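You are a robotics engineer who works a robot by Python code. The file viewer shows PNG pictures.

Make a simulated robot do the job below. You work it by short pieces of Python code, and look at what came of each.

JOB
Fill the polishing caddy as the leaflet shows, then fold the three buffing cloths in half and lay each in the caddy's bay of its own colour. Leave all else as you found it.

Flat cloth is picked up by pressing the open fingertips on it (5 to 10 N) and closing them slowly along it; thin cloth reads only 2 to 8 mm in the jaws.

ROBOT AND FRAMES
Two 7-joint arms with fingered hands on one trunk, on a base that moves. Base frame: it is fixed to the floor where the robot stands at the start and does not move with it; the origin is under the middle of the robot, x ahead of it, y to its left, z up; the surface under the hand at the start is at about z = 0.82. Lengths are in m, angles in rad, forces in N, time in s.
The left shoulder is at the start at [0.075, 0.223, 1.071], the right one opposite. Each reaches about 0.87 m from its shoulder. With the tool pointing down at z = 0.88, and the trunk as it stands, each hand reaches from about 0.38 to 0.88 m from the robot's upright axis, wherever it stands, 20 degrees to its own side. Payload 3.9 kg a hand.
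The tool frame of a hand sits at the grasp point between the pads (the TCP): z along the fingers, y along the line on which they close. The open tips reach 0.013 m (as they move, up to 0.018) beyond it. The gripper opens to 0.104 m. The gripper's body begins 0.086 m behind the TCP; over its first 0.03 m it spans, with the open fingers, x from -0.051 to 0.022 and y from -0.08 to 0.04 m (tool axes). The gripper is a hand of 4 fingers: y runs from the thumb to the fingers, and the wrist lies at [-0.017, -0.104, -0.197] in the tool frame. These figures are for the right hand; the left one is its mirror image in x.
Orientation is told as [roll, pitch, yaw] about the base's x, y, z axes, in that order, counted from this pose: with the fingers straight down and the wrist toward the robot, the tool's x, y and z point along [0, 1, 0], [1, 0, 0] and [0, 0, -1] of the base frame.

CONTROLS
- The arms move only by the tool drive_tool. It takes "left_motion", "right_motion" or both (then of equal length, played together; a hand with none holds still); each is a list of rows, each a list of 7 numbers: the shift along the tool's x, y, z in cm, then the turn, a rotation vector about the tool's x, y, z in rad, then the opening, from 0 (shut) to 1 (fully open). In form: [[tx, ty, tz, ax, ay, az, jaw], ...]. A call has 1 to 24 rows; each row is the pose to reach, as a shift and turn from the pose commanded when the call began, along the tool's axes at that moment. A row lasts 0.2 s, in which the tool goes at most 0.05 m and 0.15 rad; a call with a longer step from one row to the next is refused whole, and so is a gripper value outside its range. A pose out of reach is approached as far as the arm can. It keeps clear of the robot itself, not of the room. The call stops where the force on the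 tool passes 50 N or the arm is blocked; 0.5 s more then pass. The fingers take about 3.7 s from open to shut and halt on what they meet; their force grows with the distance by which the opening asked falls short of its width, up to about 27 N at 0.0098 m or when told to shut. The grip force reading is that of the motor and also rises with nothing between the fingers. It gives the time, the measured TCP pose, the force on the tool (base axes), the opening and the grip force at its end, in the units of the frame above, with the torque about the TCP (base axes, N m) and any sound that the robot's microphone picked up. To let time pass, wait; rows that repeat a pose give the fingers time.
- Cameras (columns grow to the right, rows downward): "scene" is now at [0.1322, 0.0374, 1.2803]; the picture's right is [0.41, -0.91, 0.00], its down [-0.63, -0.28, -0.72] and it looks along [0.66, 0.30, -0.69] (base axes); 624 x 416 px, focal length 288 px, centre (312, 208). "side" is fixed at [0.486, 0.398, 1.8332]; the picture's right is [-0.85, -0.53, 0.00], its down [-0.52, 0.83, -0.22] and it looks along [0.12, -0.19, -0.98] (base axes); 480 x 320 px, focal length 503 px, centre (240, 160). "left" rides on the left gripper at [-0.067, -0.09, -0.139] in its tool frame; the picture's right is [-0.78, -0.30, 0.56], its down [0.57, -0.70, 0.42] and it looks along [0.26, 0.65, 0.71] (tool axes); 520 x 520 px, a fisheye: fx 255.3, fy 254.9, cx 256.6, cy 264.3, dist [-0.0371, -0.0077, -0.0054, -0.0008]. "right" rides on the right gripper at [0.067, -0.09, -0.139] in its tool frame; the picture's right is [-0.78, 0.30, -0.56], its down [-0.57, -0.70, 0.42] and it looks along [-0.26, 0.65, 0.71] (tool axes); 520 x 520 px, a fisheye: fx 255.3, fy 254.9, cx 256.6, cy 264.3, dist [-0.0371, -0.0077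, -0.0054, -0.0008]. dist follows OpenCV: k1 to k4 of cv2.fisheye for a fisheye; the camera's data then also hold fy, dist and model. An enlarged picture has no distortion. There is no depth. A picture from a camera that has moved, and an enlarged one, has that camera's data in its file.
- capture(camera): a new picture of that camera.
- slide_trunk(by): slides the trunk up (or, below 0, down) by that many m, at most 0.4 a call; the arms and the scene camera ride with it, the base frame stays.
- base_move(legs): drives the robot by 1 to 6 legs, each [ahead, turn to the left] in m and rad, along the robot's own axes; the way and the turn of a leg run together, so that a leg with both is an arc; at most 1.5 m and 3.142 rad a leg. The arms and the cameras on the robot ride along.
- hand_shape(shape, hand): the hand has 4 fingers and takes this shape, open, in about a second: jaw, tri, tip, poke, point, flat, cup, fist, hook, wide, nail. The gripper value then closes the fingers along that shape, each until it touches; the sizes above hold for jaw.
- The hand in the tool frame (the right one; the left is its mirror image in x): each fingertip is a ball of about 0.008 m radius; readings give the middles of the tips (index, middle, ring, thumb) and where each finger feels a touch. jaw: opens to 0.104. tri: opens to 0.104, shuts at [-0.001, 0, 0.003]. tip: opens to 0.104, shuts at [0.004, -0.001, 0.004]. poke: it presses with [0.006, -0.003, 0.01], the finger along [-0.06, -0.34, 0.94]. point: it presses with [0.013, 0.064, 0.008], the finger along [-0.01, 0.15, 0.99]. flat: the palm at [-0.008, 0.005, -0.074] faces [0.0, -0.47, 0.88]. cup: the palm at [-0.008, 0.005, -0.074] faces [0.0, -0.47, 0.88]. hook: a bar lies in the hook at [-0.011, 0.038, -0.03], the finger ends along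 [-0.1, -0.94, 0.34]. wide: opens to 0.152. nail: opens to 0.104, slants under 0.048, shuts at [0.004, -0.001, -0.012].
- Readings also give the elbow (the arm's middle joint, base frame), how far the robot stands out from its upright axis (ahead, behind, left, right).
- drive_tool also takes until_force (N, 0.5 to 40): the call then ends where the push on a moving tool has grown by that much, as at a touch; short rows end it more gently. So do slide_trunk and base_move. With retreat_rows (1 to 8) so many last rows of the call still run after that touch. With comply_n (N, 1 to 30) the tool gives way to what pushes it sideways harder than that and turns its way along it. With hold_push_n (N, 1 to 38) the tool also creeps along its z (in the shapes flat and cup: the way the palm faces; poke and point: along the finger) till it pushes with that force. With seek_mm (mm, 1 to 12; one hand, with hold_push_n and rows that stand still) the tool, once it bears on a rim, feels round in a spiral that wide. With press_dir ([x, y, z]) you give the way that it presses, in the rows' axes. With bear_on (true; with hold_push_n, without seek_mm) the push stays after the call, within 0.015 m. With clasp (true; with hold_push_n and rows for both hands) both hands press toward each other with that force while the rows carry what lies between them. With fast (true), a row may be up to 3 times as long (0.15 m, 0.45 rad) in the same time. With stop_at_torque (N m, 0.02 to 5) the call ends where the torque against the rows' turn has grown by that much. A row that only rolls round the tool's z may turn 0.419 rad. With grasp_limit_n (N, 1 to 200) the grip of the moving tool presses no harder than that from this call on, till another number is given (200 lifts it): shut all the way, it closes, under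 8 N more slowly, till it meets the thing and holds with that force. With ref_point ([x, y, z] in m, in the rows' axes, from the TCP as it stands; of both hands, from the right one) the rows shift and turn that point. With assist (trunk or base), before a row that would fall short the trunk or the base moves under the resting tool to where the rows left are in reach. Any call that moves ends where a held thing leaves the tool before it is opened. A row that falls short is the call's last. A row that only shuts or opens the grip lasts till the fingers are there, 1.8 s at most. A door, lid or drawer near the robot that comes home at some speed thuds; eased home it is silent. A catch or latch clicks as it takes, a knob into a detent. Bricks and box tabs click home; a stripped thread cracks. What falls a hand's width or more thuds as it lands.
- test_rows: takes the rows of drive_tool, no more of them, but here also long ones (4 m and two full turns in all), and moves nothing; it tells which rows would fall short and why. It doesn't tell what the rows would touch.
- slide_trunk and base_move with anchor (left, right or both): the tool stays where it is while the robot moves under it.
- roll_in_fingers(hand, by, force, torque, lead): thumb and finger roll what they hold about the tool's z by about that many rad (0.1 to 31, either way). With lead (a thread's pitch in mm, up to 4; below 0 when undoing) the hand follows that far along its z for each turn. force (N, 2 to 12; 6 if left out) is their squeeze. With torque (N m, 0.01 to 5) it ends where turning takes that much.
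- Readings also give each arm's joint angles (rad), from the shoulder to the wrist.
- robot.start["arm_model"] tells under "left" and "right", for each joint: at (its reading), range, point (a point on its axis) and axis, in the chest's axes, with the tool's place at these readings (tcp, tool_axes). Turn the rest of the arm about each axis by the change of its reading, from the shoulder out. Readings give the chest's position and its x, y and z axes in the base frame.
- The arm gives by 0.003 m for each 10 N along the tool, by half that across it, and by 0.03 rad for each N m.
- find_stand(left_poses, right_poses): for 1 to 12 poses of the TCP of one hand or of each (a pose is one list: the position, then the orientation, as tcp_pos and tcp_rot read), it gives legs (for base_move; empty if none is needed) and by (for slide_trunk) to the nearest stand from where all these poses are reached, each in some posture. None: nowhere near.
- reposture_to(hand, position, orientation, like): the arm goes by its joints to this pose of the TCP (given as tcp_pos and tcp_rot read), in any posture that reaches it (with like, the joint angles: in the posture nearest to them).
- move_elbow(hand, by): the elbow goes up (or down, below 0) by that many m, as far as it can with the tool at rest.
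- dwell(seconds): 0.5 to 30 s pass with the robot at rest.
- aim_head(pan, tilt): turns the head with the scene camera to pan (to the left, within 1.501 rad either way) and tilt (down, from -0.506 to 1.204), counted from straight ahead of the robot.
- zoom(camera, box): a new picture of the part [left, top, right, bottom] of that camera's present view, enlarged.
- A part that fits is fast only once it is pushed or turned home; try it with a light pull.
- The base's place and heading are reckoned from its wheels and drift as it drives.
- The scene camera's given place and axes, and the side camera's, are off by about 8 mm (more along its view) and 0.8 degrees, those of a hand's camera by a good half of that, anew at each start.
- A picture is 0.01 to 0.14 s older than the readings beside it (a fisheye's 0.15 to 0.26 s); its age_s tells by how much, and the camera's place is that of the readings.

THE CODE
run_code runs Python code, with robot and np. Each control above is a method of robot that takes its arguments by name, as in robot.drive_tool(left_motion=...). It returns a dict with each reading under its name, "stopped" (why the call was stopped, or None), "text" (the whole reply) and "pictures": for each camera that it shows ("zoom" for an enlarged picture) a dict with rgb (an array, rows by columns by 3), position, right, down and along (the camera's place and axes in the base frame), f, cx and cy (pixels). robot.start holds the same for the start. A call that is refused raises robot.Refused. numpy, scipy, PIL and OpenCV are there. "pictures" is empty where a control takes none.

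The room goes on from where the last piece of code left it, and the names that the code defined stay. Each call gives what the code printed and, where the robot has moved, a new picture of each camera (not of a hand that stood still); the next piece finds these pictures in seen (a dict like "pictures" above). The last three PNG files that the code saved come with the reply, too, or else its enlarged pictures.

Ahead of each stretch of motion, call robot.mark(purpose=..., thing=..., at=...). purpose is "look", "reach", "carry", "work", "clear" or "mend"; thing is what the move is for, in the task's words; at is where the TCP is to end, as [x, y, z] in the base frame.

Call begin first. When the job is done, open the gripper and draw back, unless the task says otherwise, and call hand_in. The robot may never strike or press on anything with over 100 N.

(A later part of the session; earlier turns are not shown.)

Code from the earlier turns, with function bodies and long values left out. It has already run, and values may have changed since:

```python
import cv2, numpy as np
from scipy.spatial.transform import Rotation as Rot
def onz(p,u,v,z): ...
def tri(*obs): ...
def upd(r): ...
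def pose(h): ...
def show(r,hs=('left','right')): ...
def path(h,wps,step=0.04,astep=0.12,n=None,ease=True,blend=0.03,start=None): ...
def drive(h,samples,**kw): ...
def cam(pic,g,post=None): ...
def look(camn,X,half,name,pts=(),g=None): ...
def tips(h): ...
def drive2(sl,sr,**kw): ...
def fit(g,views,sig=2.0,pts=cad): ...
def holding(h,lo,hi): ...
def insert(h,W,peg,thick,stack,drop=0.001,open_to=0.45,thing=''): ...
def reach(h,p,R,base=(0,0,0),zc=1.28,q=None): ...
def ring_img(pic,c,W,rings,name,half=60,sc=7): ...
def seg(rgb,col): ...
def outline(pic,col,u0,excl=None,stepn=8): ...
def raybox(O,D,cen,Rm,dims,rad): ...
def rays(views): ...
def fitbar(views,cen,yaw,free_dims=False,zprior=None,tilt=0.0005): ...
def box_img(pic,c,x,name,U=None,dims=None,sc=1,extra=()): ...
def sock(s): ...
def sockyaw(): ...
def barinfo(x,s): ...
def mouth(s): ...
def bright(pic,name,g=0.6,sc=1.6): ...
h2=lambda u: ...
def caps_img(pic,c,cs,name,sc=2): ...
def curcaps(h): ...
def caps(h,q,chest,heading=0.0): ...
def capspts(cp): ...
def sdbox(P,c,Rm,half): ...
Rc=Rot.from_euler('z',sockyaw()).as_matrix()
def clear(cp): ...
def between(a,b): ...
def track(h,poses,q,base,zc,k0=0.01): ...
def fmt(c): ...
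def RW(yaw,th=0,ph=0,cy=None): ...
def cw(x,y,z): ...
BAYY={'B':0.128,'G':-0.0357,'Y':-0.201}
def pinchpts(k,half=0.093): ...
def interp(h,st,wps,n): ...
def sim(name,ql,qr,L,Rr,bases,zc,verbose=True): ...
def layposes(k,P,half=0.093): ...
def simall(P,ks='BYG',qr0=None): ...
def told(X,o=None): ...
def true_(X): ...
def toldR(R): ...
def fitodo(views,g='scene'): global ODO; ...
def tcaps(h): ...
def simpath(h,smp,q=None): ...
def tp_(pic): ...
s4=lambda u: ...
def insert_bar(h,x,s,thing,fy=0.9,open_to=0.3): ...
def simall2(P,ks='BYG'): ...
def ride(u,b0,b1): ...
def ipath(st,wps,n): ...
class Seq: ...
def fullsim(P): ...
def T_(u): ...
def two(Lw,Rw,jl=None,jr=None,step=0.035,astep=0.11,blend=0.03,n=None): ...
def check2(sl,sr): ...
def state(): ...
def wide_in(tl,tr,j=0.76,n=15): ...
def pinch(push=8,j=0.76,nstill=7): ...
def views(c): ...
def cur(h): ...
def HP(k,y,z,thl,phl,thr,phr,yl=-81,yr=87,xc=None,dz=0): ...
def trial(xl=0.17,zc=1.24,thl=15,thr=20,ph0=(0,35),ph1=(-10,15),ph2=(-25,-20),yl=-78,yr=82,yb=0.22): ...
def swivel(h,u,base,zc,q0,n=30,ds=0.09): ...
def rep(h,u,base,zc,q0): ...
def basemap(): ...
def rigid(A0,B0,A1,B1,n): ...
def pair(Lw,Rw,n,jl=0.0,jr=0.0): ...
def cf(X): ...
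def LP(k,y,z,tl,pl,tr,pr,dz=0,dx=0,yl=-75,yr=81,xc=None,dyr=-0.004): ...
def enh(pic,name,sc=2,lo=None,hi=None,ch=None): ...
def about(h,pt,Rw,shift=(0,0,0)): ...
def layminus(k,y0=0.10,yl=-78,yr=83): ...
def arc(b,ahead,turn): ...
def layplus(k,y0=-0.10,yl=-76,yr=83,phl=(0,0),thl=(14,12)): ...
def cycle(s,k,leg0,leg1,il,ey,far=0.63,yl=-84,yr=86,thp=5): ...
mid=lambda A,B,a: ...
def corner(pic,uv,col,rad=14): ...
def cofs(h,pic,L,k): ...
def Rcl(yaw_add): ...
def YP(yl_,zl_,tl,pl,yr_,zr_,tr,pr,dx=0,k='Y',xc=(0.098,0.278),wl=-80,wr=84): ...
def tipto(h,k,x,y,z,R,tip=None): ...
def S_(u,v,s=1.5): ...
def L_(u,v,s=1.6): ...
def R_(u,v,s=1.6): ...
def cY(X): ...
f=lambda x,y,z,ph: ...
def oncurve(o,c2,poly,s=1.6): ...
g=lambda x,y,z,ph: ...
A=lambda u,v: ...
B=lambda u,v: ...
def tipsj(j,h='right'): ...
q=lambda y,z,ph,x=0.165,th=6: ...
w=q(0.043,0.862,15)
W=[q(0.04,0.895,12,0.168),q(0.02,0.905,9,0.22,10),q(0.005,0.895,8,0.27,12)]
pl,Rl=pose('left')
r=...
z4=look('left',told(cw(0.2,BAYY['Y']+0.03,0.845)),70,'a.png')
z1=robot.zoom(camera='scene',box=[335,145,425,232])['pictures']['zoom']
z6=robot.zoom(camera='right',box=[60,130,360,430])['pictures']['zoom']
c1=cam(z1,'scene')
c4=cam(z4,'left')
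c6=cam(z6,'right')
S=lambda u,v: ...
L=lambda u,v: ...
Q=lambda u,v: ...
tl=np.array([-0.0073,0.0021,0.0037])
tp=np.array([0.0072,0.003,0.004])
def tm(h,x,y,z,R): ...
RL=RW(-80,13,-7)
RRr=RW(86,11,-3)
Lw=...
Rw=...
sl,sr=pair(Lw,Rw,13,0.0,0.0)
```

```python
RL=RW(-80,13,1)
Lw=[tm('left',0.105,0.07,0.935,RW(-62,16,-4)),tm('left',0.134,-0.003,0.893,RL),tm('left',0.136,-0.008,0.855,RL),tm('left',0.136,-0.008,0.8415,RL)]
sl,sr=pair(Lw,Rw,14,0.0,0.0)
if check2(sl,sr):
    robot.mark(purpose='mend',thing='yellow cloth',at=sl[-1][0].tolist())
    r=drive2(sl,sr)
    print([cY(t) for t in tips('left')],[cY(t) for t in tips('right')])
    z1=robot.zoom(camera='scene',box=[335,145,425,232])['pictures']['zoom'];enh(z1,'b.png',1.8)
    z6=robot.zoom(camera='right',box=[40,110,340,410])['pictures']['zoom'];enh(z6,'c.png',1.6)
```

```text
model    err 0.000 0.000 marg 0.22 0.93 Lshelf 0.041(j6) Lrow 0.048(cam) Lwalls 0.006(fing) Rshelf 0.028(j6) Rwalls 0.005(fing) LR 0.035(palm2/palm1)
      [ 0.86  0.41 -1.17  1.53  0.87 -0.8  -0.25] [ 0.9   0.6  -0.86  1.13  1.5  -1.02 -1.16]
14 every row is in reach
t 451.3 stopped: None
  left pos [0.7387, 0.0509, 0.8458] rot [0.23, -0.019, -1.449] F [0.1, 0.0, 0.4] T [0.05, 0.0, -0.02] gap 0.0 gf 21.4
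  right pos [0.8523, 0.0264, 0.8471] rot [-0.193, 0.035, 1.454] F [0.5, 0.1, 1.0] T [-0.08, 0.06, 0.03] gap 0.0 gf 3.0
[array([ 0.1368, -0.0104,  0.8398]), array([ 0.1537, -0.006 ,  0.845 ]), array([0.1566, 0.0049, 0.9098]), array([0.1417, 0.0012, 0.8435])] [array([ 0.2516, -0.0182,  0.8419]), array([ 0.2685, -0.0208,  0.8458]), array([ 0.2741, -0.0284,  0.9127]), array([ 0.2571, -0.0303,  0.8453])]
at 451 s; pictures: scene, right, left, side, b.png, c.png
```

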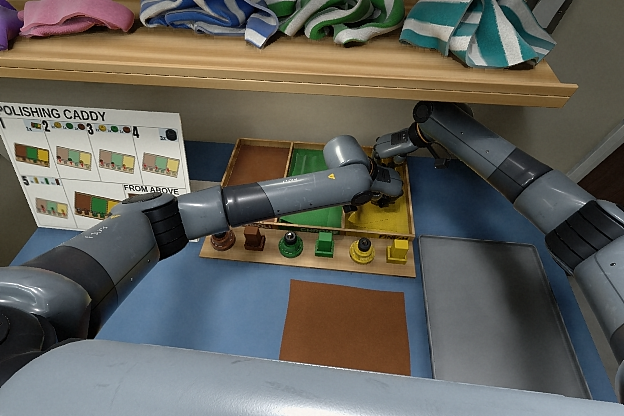

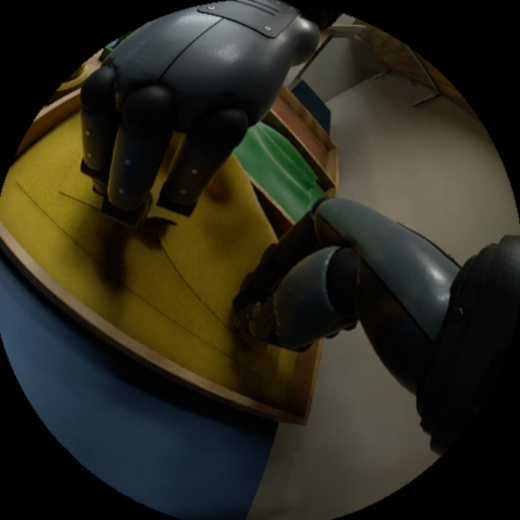

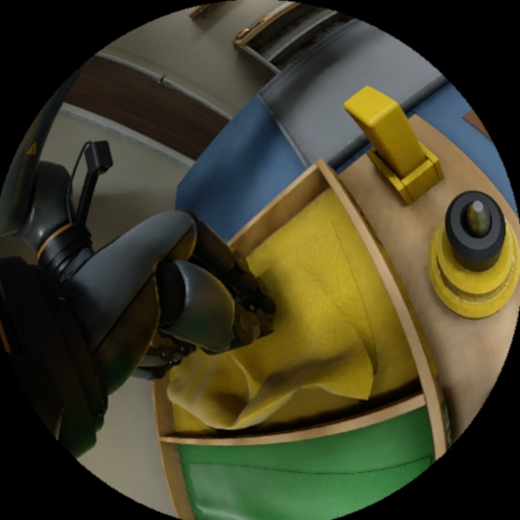

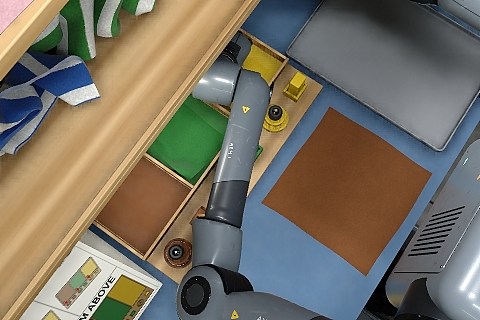

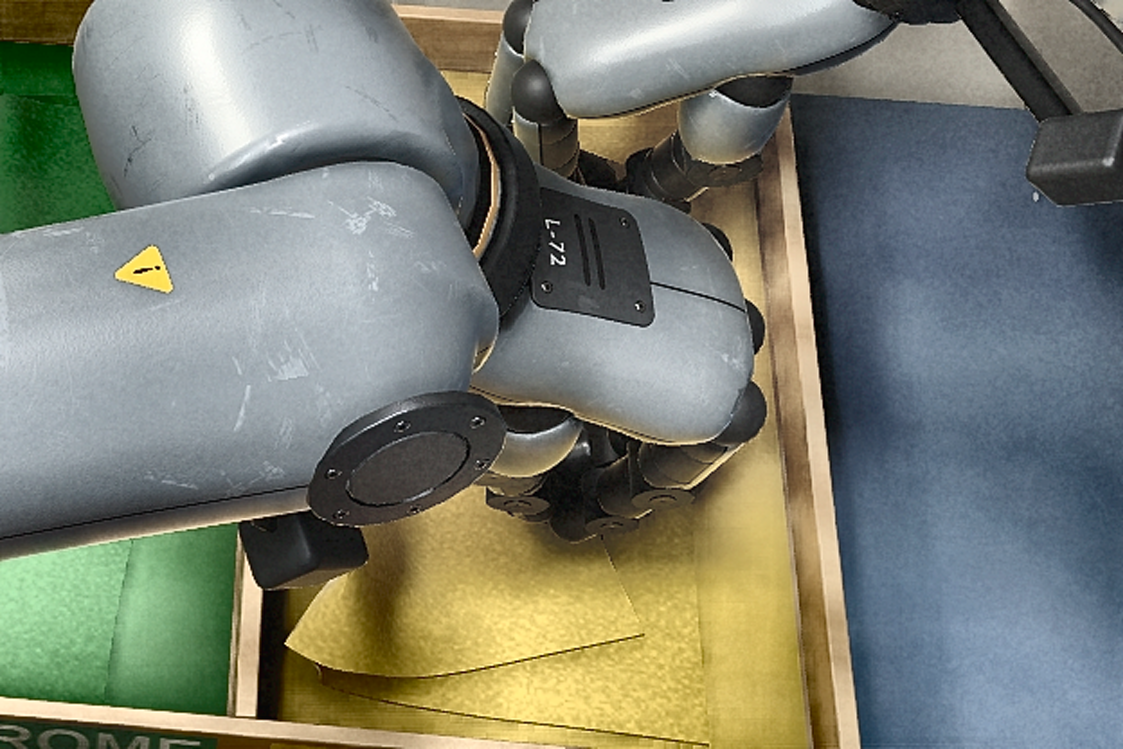

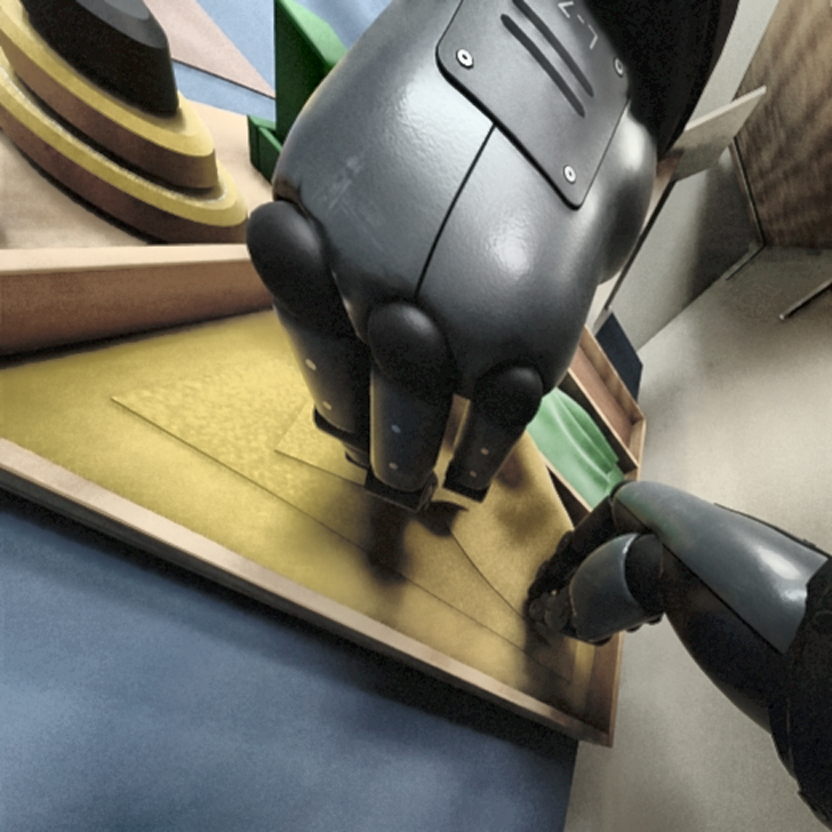

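```python
Z=[[0,0,0,0,0,0,0]]
r=upd(robot.drive_tool(left_motion=Z*6,right_motion=Z*6,hold_push_n=1.8));show(r)
print(cY(tips('left')[0]),cY(tips('right')[0]))
```

```text
t 453.0 stopped: None
  left pos [0.7393, 0.0512, 0.8426] rot [0.23, -0.021, -1.449] F [-0.3, -0.2, 1.5] T [0.05, 0.01, 0.0] gap 0.0 gf 27.5
  right pos [0.853, 0.0255, 0.8454] rot [-0.195, 0.035, 1.452] F [0.4, 0.2, 0.4] T [-0.05, 0.04, 0.03] gap 0.0 gf 2.7
[ 0.1373 -0.0076  0.8376] [ 0.2524 -0.0191  0.8402]
at 453 s; pictures: scene, left, side
```

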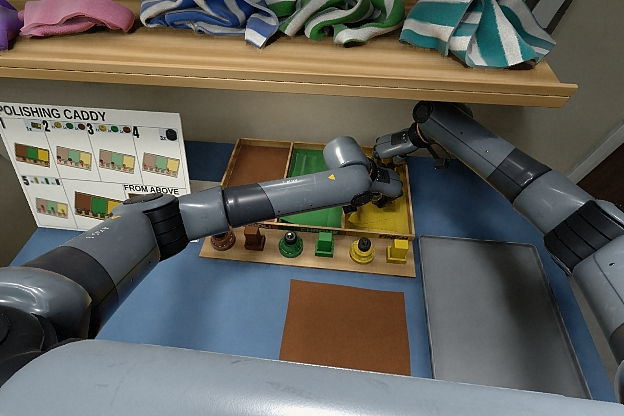

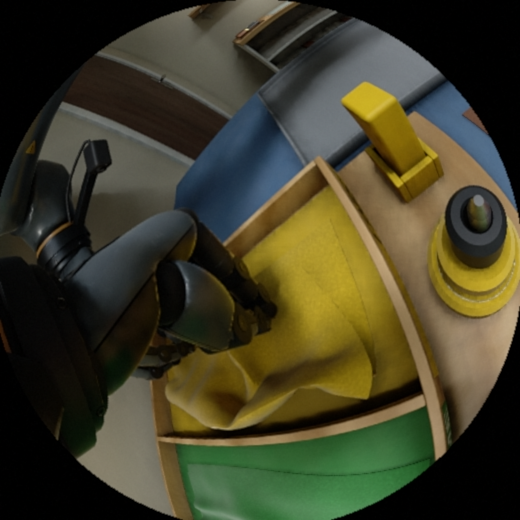

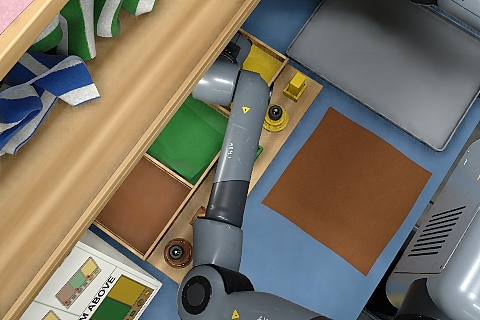

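```python
pr,Rr=pose('right');pl,Rl=pose('left')
sr=[(pr+[0,0,-0.0022],Rr,0)]*4
r=drive('right',sr,hold_push_n=1.8);show(r,('right',))
print(cY(tips('right')[0]))
if r['right_force'][2]>1.0:
    pr,Rr=cur('right');pl,Rl=cur('left')
    sl,sr=pair([(pl+Rc@np.array([-0.031,-0.027,0]),Rl)],[(pr+Rc@np.array([0.018,-0.021,0]),Rr)],10,0,0)
    r=drive2(sl,sr,hold_push_n=1.8)
    print(cY(tips('left')[0]),cY(tips('right')[0]))
    z1=robot.zoom(camera='scene',box=[335,145,425,232])['pictures']['zoom'];enh(z1,'a.png',1.6)
    z4=robot.zoom(camera='left',box=[140,200,400,460])['pictures']['zoom'];enh(z4,'b.png',1.6)
    z6=robot.zoom(camera='right',box=[20,90,340,410])['pictures']['zoom'];enh(z6,'c.png',1.6)
```

```text
t 456.3 stopped: None
  right pos [0.8528, 0.0254, 0.8423] rot [-0.195, 0.035, 1.454] F [0.4, 0.2, 1.3] T [-0.05, 0.03, 0.02] gap 0.0 gf 27.2
[ 0.2515 -0.0215  0.8365]
t 458.7 stopped: None
  left pos [0.7073, 0.0254, 0.8428] rot [0.23, -0.021, -1.449] F [1.2, 1.2, 3.7] T [0.02, 0.06, -0.05] gap 0.0 gf 27.6
  right pos [0.8687, 0.004, 0.8431] rot [-0.195, 0.035, 1.452] F [0.0, 0.1, 1.0] T [-0.04, 0.03, 0.01] gap 0.0 gf 27.1
[ 0.1067 -0.0349  0.8378] [ 0.2685 -0.042   0.8373]
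at 460 s; pictures: scene, right, left, side, a.png, b.png, c.png
```

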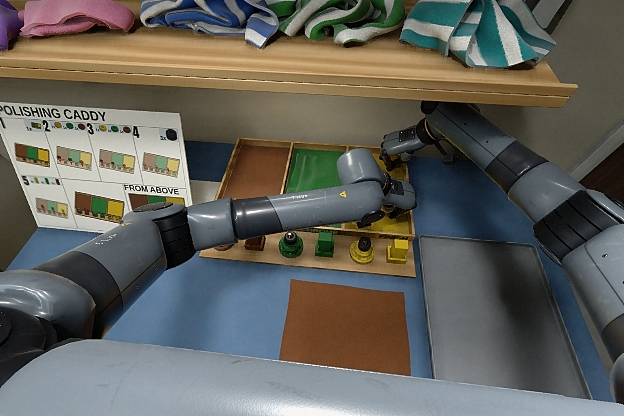

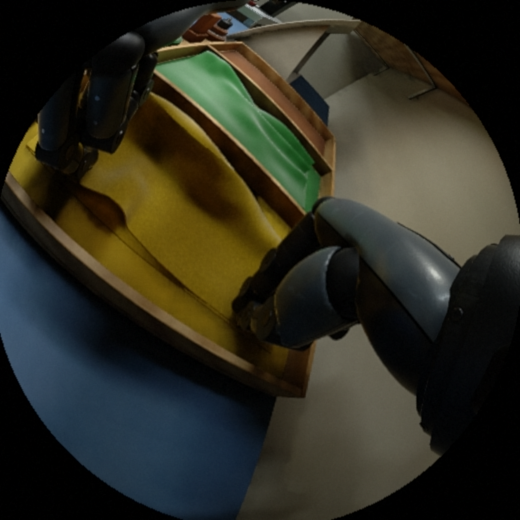

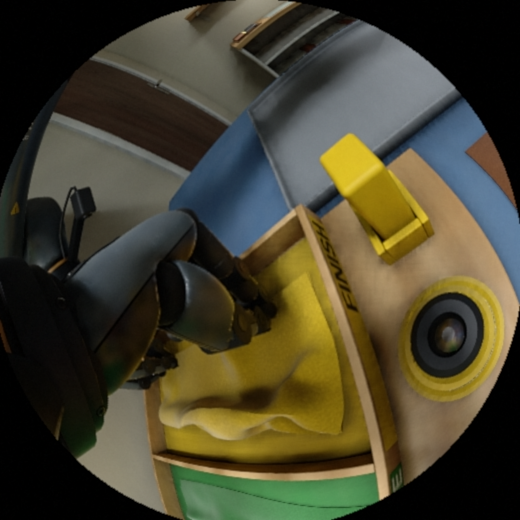

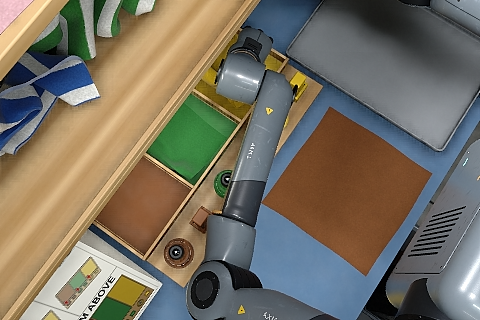

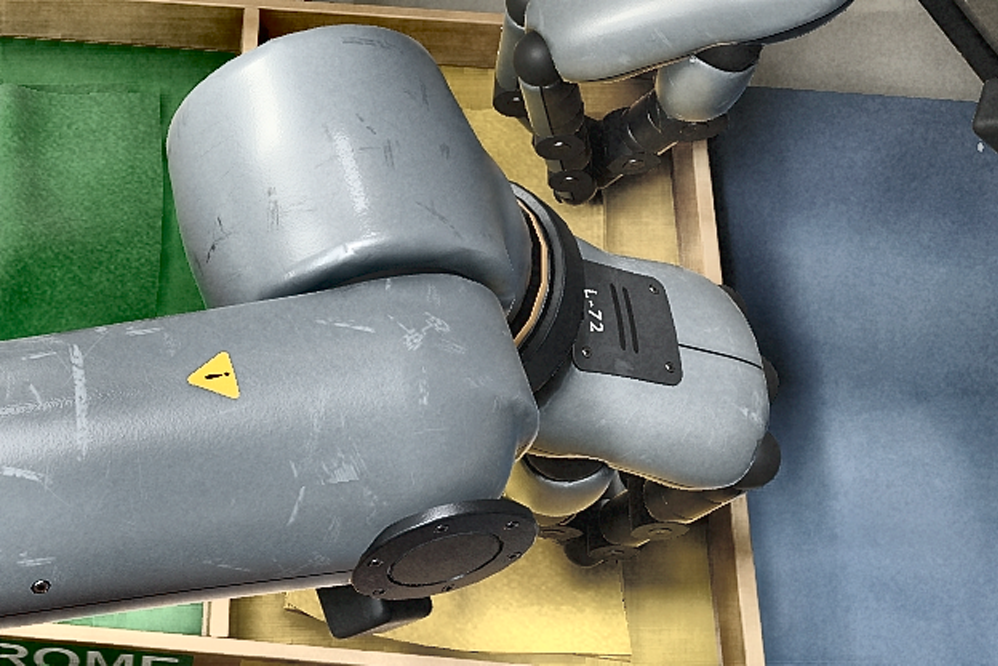

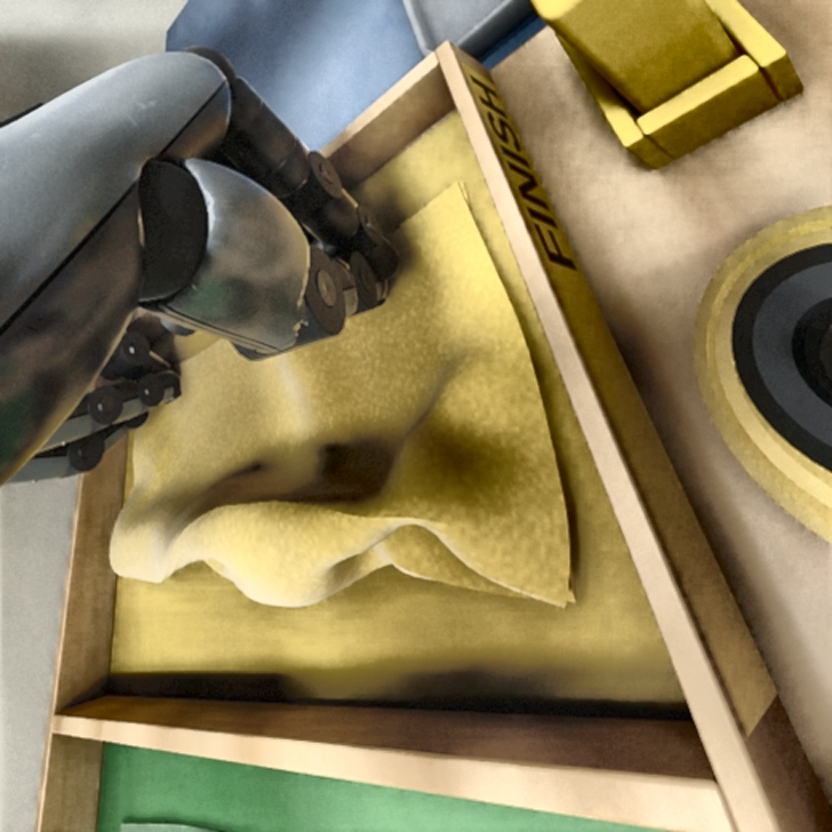

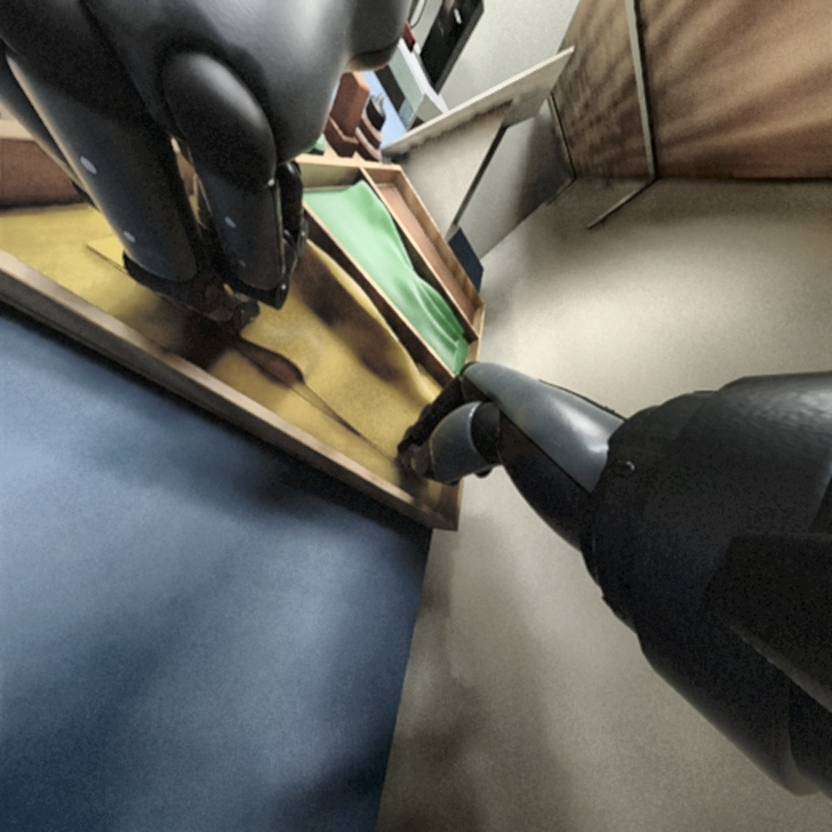

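```python
pr,Rr=cur('right');pl,Rl=cur('left')
Lw=[(pl+[0,0,0.025],RL),(cw(0.095,BAYY['Y']+0.03,0.915),RW(-76,16,-2)),(cw(0.07,BAYY['Y']+0.17,0.945),RW(-60,18,-6))]
Rw=[(pr+[0,0,0.022],Rr),(cw(0.255,BAYY['Y']-0.05,0.885),RW(86,13,3)),(cw(0.225,BAYY['Y']-0.075,0.915),RW(84,16,12))]
sl,sr=pair(Lw,Rw,10,0.0,0.0)
if check2(sl,sr):
    robot.mark(purpose='clear',thing='yellow cloth',at=sl[-1][0].tolist())
    r=drive2(sl,sr)
    z4=look('left',told(cw(0.19,BAYY['Y']+0.01,0.84)),75,'a.png');enh(z4,'a.png',1.8)
    z1=robot.zoom(camera='scene',box=[335,145,425,232])['pictures']['zoom'];enh(z1,'b.png',1.8)
    z6=look('right',told(cw(0.19,BAYY['Y']+0.0,0.84)),140,'c.png');enh(z6,'c.png',1.8)
```

```text
model    err 0.000 0.000 marg 0.21 0.94 Lshelf 0.054(j6) Lrow 0.055(cam) Lwalls 0.014(fing) Rshelf 0.024(j6) Rwalls 0.012(fing)
      [ 0.31  1.01 -0.79  2.31  0.59 -0.75  0.13] [ 0.66  0.86 -0.6   1.46  1.75 -0.99 -1.25]
10 every row is in reach
t 464.2 stopped: None
  left pos [0.6755, 0.2292, 0.9442] rot [0.225, -0.242, -1.112] F [0.1, -0.1, 0.0] T [0.05, 0.01, -0.02] gap 0.0 gf 3.0
  right pos [0.8186, -0.023, 0.9147] rot [-0.258, -0.237, 1.419] F [-0.1, 0.7, -0.1] T [-0.06, -0.02, -0.04] gap 0.0 gf 3.8
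at 464 s; pictures: scene, right, left, side, a.png, b.png, c.png
```

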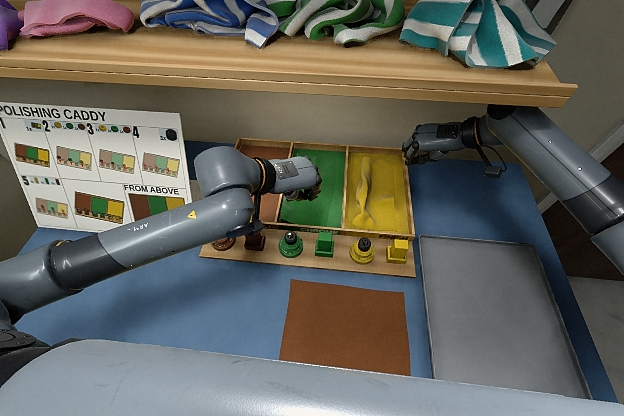

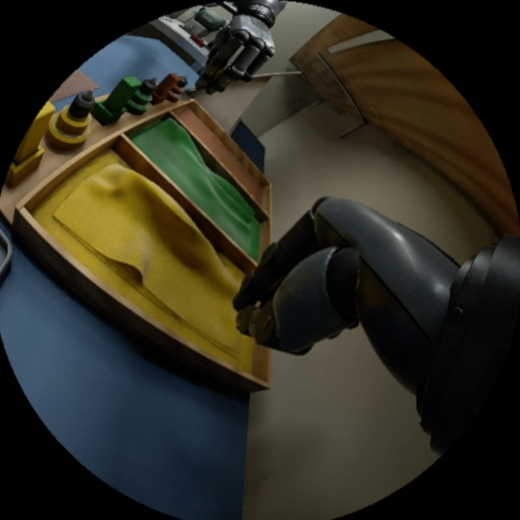

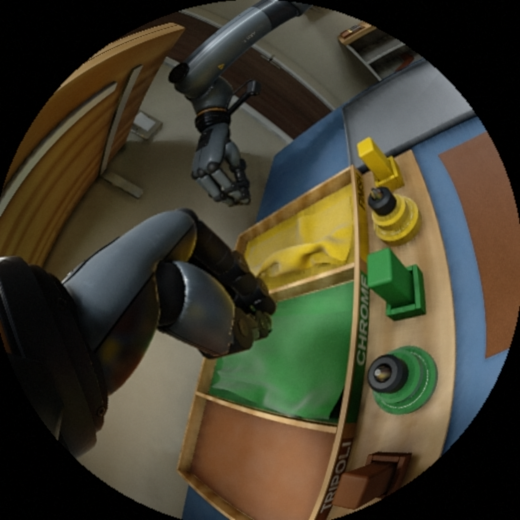

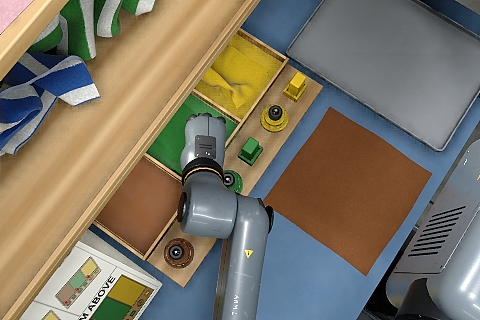

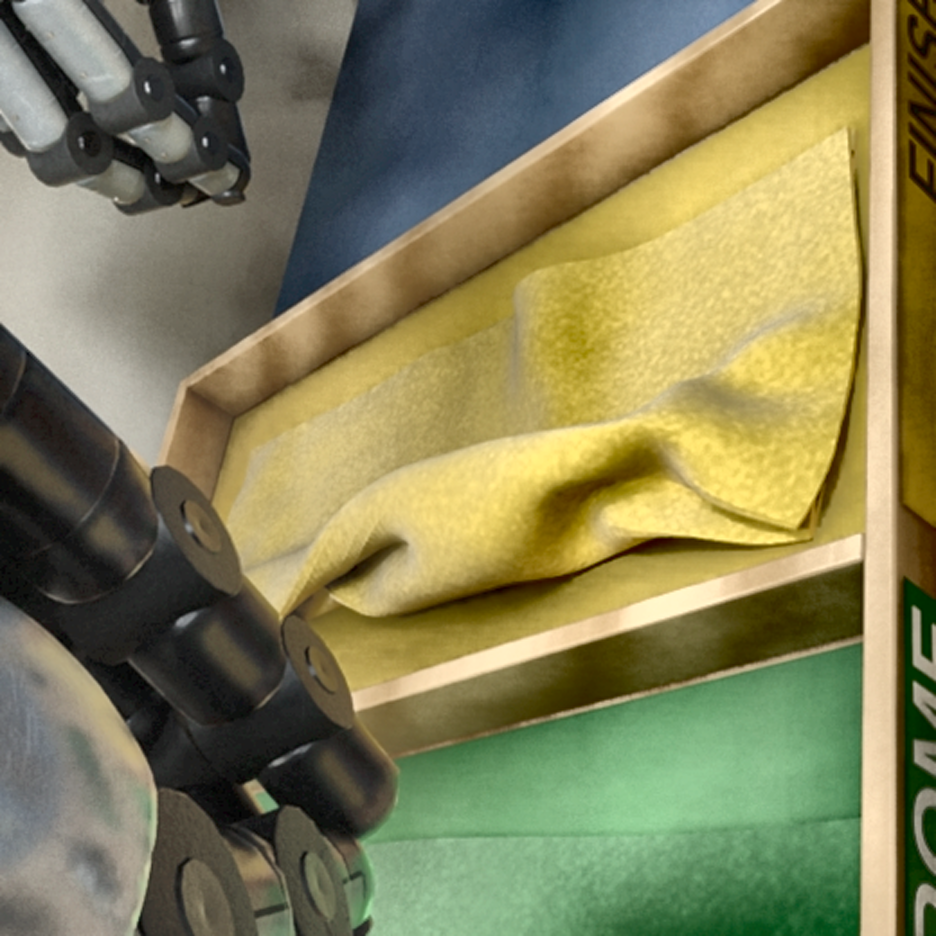

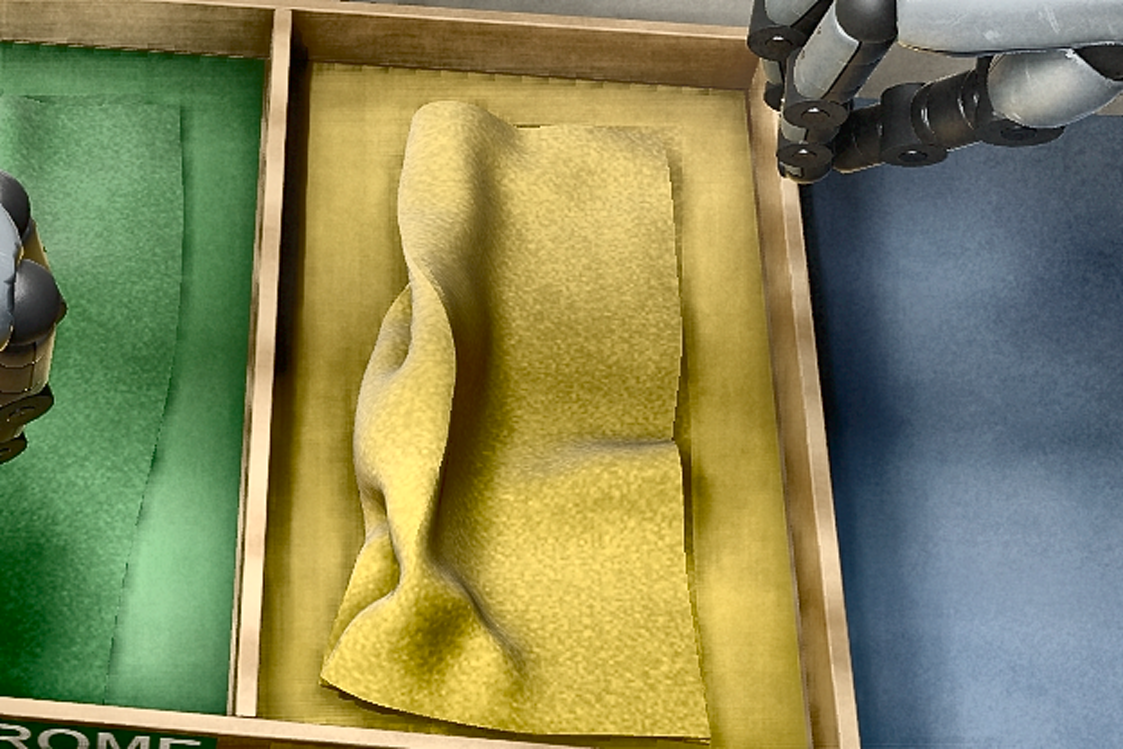

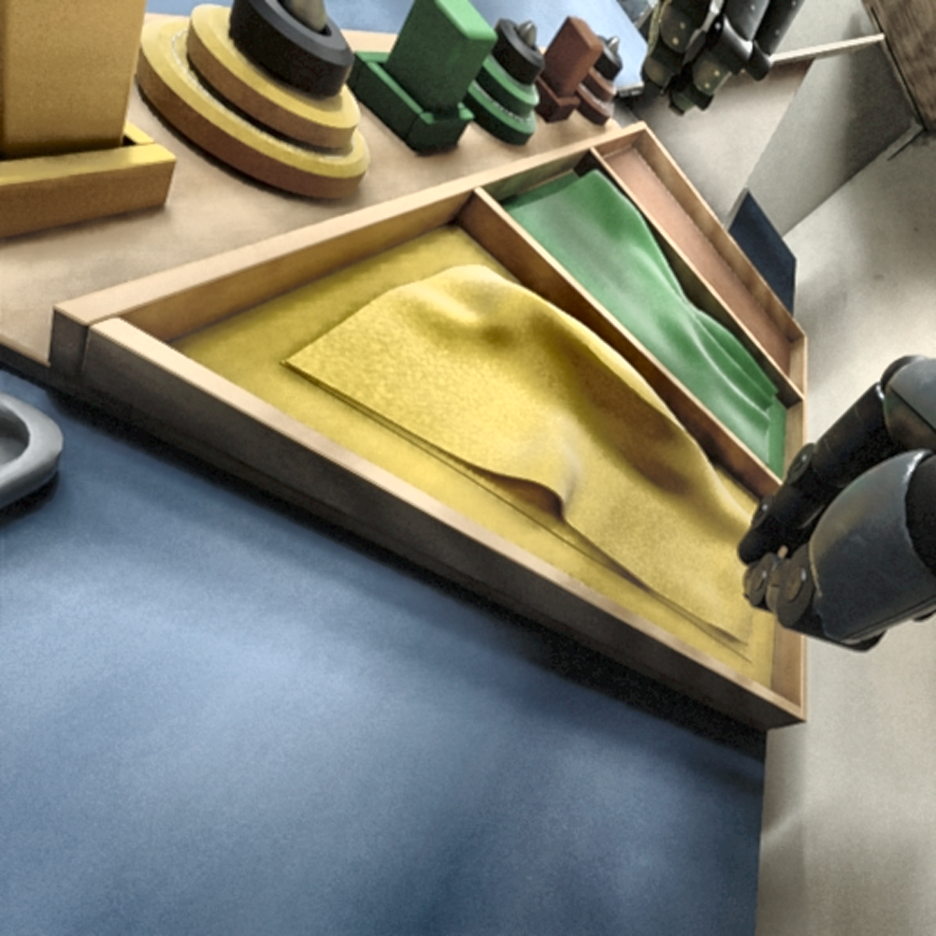

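```python
c1=cam(z1,'scene');c4=cam(z4,'left');c6=cam(z6,'right')
sil=[(420,275),(490,270),(560,305),(620,360),(680,420),(715,465),(745,500)]
for uv in [(400,590),(420,500),(430,420),(430,340),(425,260),(430,180)]:
    print(uv,oncurve((c1,uv[0]/1.8,uv[1]/1.8),c6,sil,1.8))
fl=lambda y,z,ph:tm('left',0.155,y,z,RW(-80,14,ph))
fr=lambda y,z,ph:tm('right',0.278,y-0.003,z,RW(86,11,ph))
Lw=[tm('left',0.12,0.05,0.925,RW(-70,16,-4)),fl(-0.022,0.89,0),fl(-0.028,0.858,1),fl(-0.005,0.85,4),fl(0.022,0.846,8),fl(0.04,0.8425,11)]
Rw=[tm('right',0.25,-0.05,0.895,RW(85,14,6)),fr(-0.022,0.873,3),fr(-0.016,0.852,3),fr(0.0,0.848,6),fr(0.018,0.846,9),fr(0.034,0.8445,12)]
sl,sr=pair(Lw,Rw,20,0.0,0.0)
check2(sl,sr)
```

```text
(400, 590) (array([0.0959, 0.0424, 0.857 ]), np.float64(0.3))
(420, 500) (array([0.1216, 0.0381, 0.866 ]), np.float64(0.2))
(430, 420) (array([0.1502, 0.0356, 0.867 ]), np.float64(0.2))
(430, 340) (array([0.182 , 0.0355, 0.8655]), np.float64(0.2))
(425, 260) (array([0.2203, 0.0363, 0.8585]), np.float64(0.0))
(430, 180) (array([0.2598, 0.0342, 0.853 ]), np.float64(0.1))
model    err 0.000 0.000 marg 0.23 0.67 Lshelf 0.039(j6) Lrow 0.058(thumb) Lwalls 0.002(fing) Rshelf 0.025(j6) Rwalls 0.004(thumb) LR 0.042(fing/cam)
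      [ 0.91  0.46 -1.19  1.53  0.88 -0.93 -0.28] [ 0.99  0.38 -0.67  0.71  1.7  -1.05 -1.49]
20 every row is in reach
at 464 s; pictures: scene, side
```

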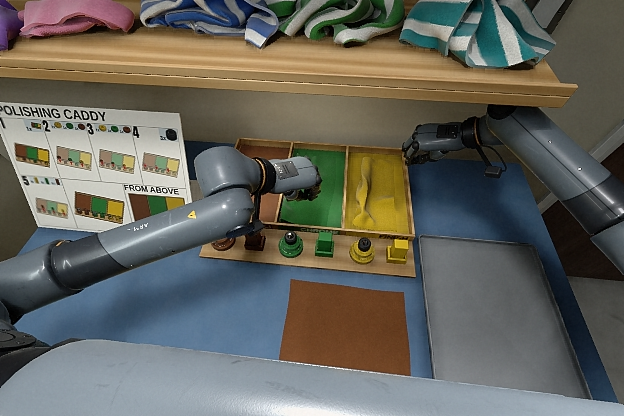

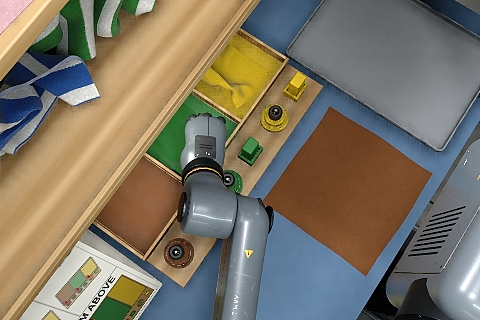

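```python
robot.mark(purpose='work',thing='yellow cloth',at=sl[-1][0].tolist())
sl,sr=pair(Lw[:3],Rw[:3],9,0.0,0.0)
sl[-1]=(T_(Lw[2])[0],T_(Lw[2])[1],0.0)
a,b=[],[]
for i in range(2,5):
    for t in (1/3,2/3,1):
        for o,X in((a,Lw),(b,Rw)):
            m=(X[i][0]*(1-t)+X[i+1][0]*t,X[i][1]@Rot.from_rotvec(Rot.from_matrix(X[i][1].T@X[i+1][1]).as_rotvec()*t).as_matrix())
            o.append((*T_(m),0.0))
r=drive2(sl+a,sr+b)
print(cY(tips('left')[0]),cY(tips('right')[0]))
z1=robot.zoom(camera='scene',box=[335,145,425,232])['pictures']['zoom'];enh(z1,'a.png',1.6)
z4=robot.zoom(camera='left',box=[140,200,400,460])['pictures']['zoom'];enh(z4,'b.png',1.6)
z6=robot.zoom(camera='right',box=[40,120,360,440])['pictures']['zoom'];enh(z6,'c.png',1.6)
```

```text
t 468.2 stopped: None
  left pos [0.7607, 0.0968, 0.8484] rot [0.271, 0.143, -1.445] F [0.2, 0.1, 0.3] T [0.0, 0.02, -0.03] gap 0.0 gf 26.4
  right pos [0.8828, 0.0743, 0.8483] rot [-0.173, -0.214, 1.45] F [0.0, 0.3, -0.1] T [-0.03, -0.03, -0.01] gap 0.0 gf 26.9
[0.1562 0.0397 0.8435] [0.2791 0.0296 0.8439]
at 468 s; pictures: scene, right, left, side, a.png, b.png, c.png
```

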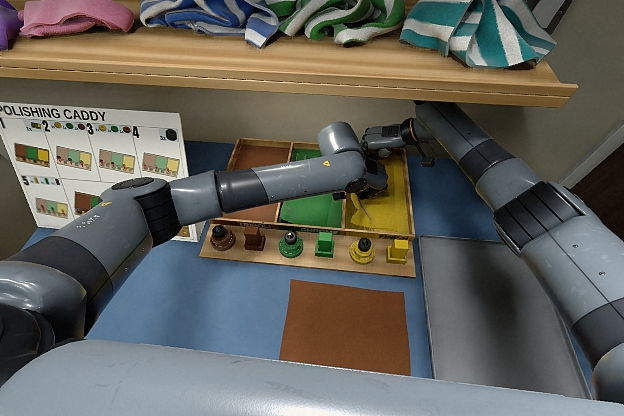

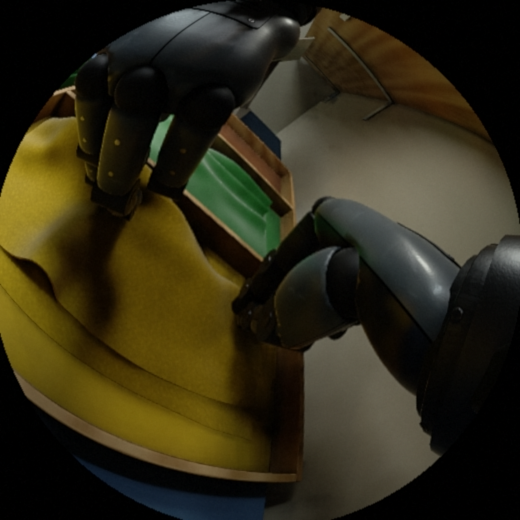

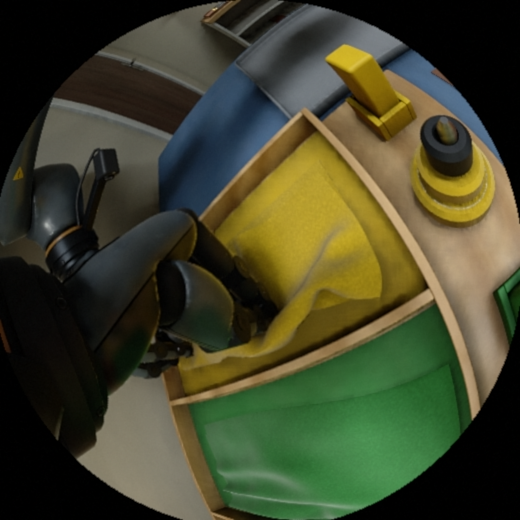

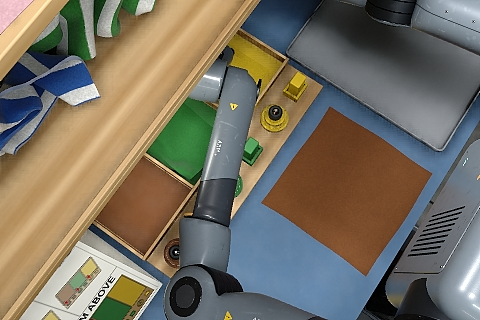

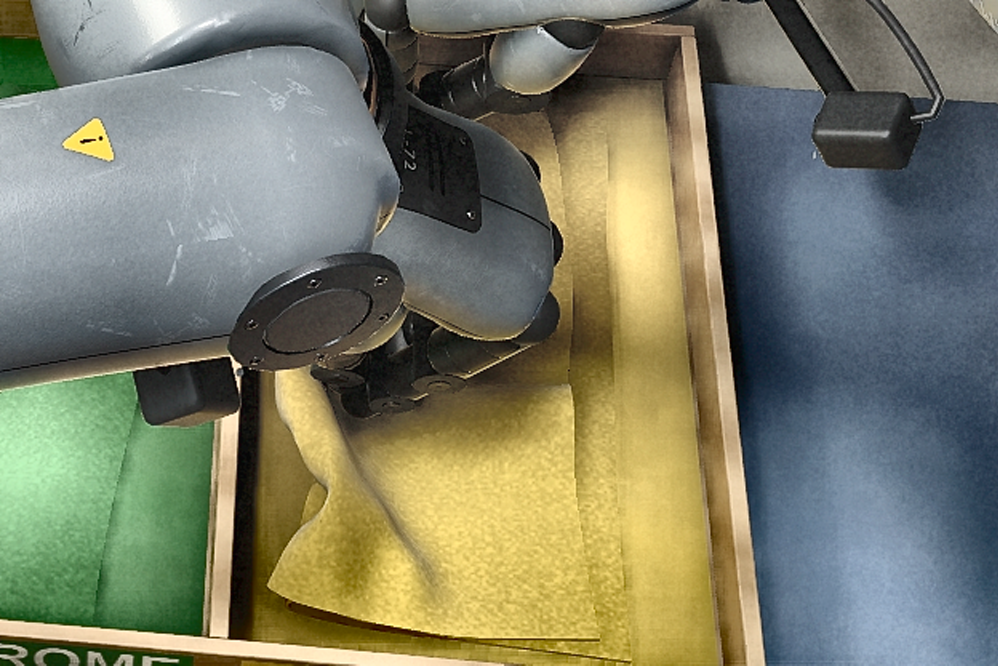

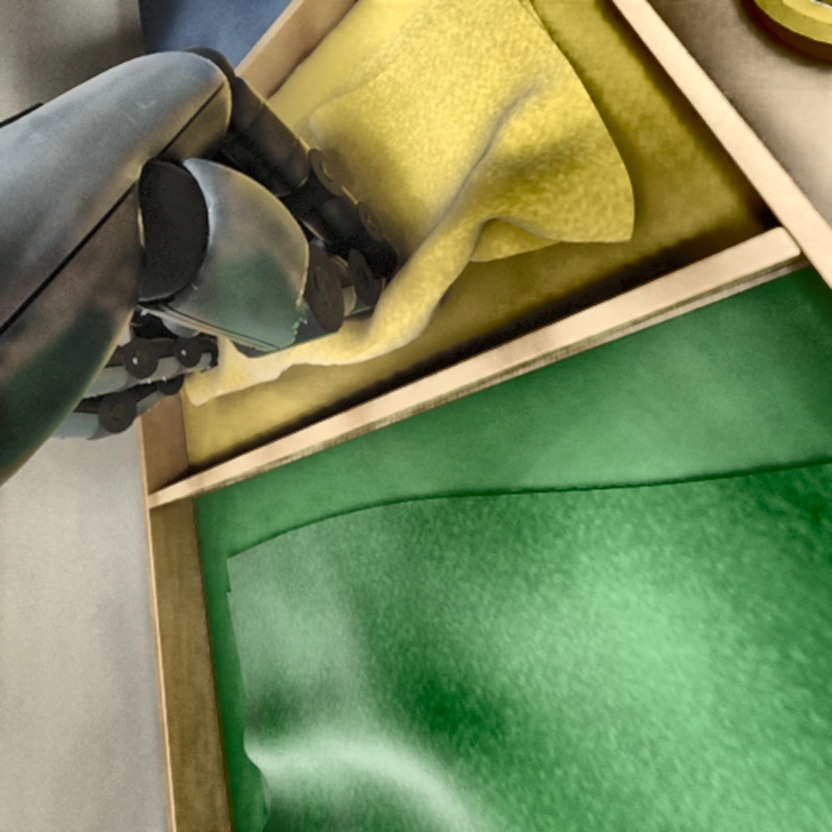

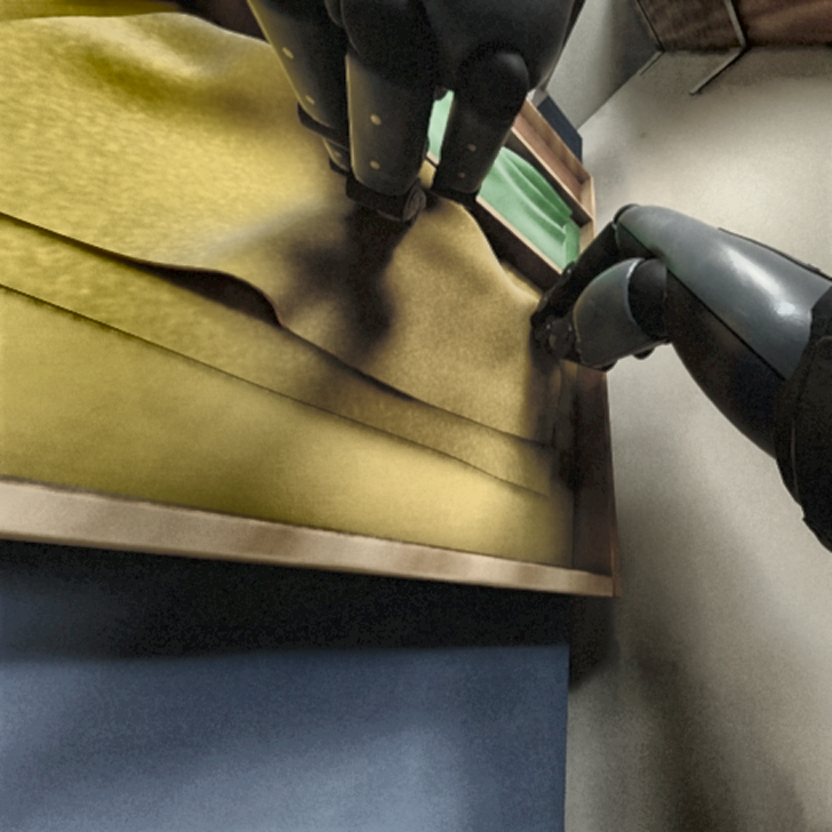

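```python
pr,Rr=cur('right');pl,Rl=cur('left')
Lw=[(pl+[0,-0.004,0.028],Rl),(cw(0.12,BAYY['Y']+0.07,0.915),RW(-76,16,3)),(cw(0.07,BAYY['Y']+0.17,0.945),RW(-60,18,-6))]
Rw=[(pr+[0,-0.004,0.025],Rr),(cw(0.26,BAYY['Y']-0.015,0.89),RW(86,13,12)),(cw(0.21,BAYY['Y']-0.075,0.92),RW(84,17,14))]
sl,sr=pair(Lw,Rw,10,0.0,0.0)
if check2(sl,sr):
    robot.mark(purpose='clear',thing='yellow cloth',at=sl[-1][0].tolist())
    r=drive2(sl,sr)
    z4=look('left',told(cw(0.19,BAYY['Y']+0.01,0.84)),75,'a.png');enh(z4,'a.png',1.8)
    z1=robot.zoom(camera='scene',box=[335,145,425,232])['pictures']['zoom'];enh(z1,'b.png',1.8)
    z6=look('right',told(cw(0.19,BAYY['Y']+0.0,0.84)),140,'c.png');enh(z6,'c.png',1.8)
```

```text
model    err 0.000 0.000 marg 0.21 0.71 Lshelf 0.038(j6) Lrow 0.058(thumb) Lwalls 0.013(fing) Rshelf 0.025(j6) Rwalls 0.012(thumb) LR 0.046(palm2/palm1)
      [ 0.32  1.03 -0.8   2.31  0.58 -0.74  0.15] [ 0.57  0.87 -0.52  1.55  1.73 -0.99 -1.24]
10 every row is in reach
t 470.7 stopped: None
  left pos [0.6751, 0.2294, 0.9455] rot [0.223, -0.246, -1.112] F [0.3, -0.1, 0.1] T [0.06, 0.05, -0.04] gap 0.0 gf 3.6
  right pos [0.802, -0.0229, 0.9192] rot [-0.272, -0.278, 1.417] F [0.1, 1.1, -0.1] T [-0.09, -0.02, -0.04] gap 0.0 gf 3.5
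at 471 s; pictures: scene, right, left, side, a.png, b.png, c.png
```

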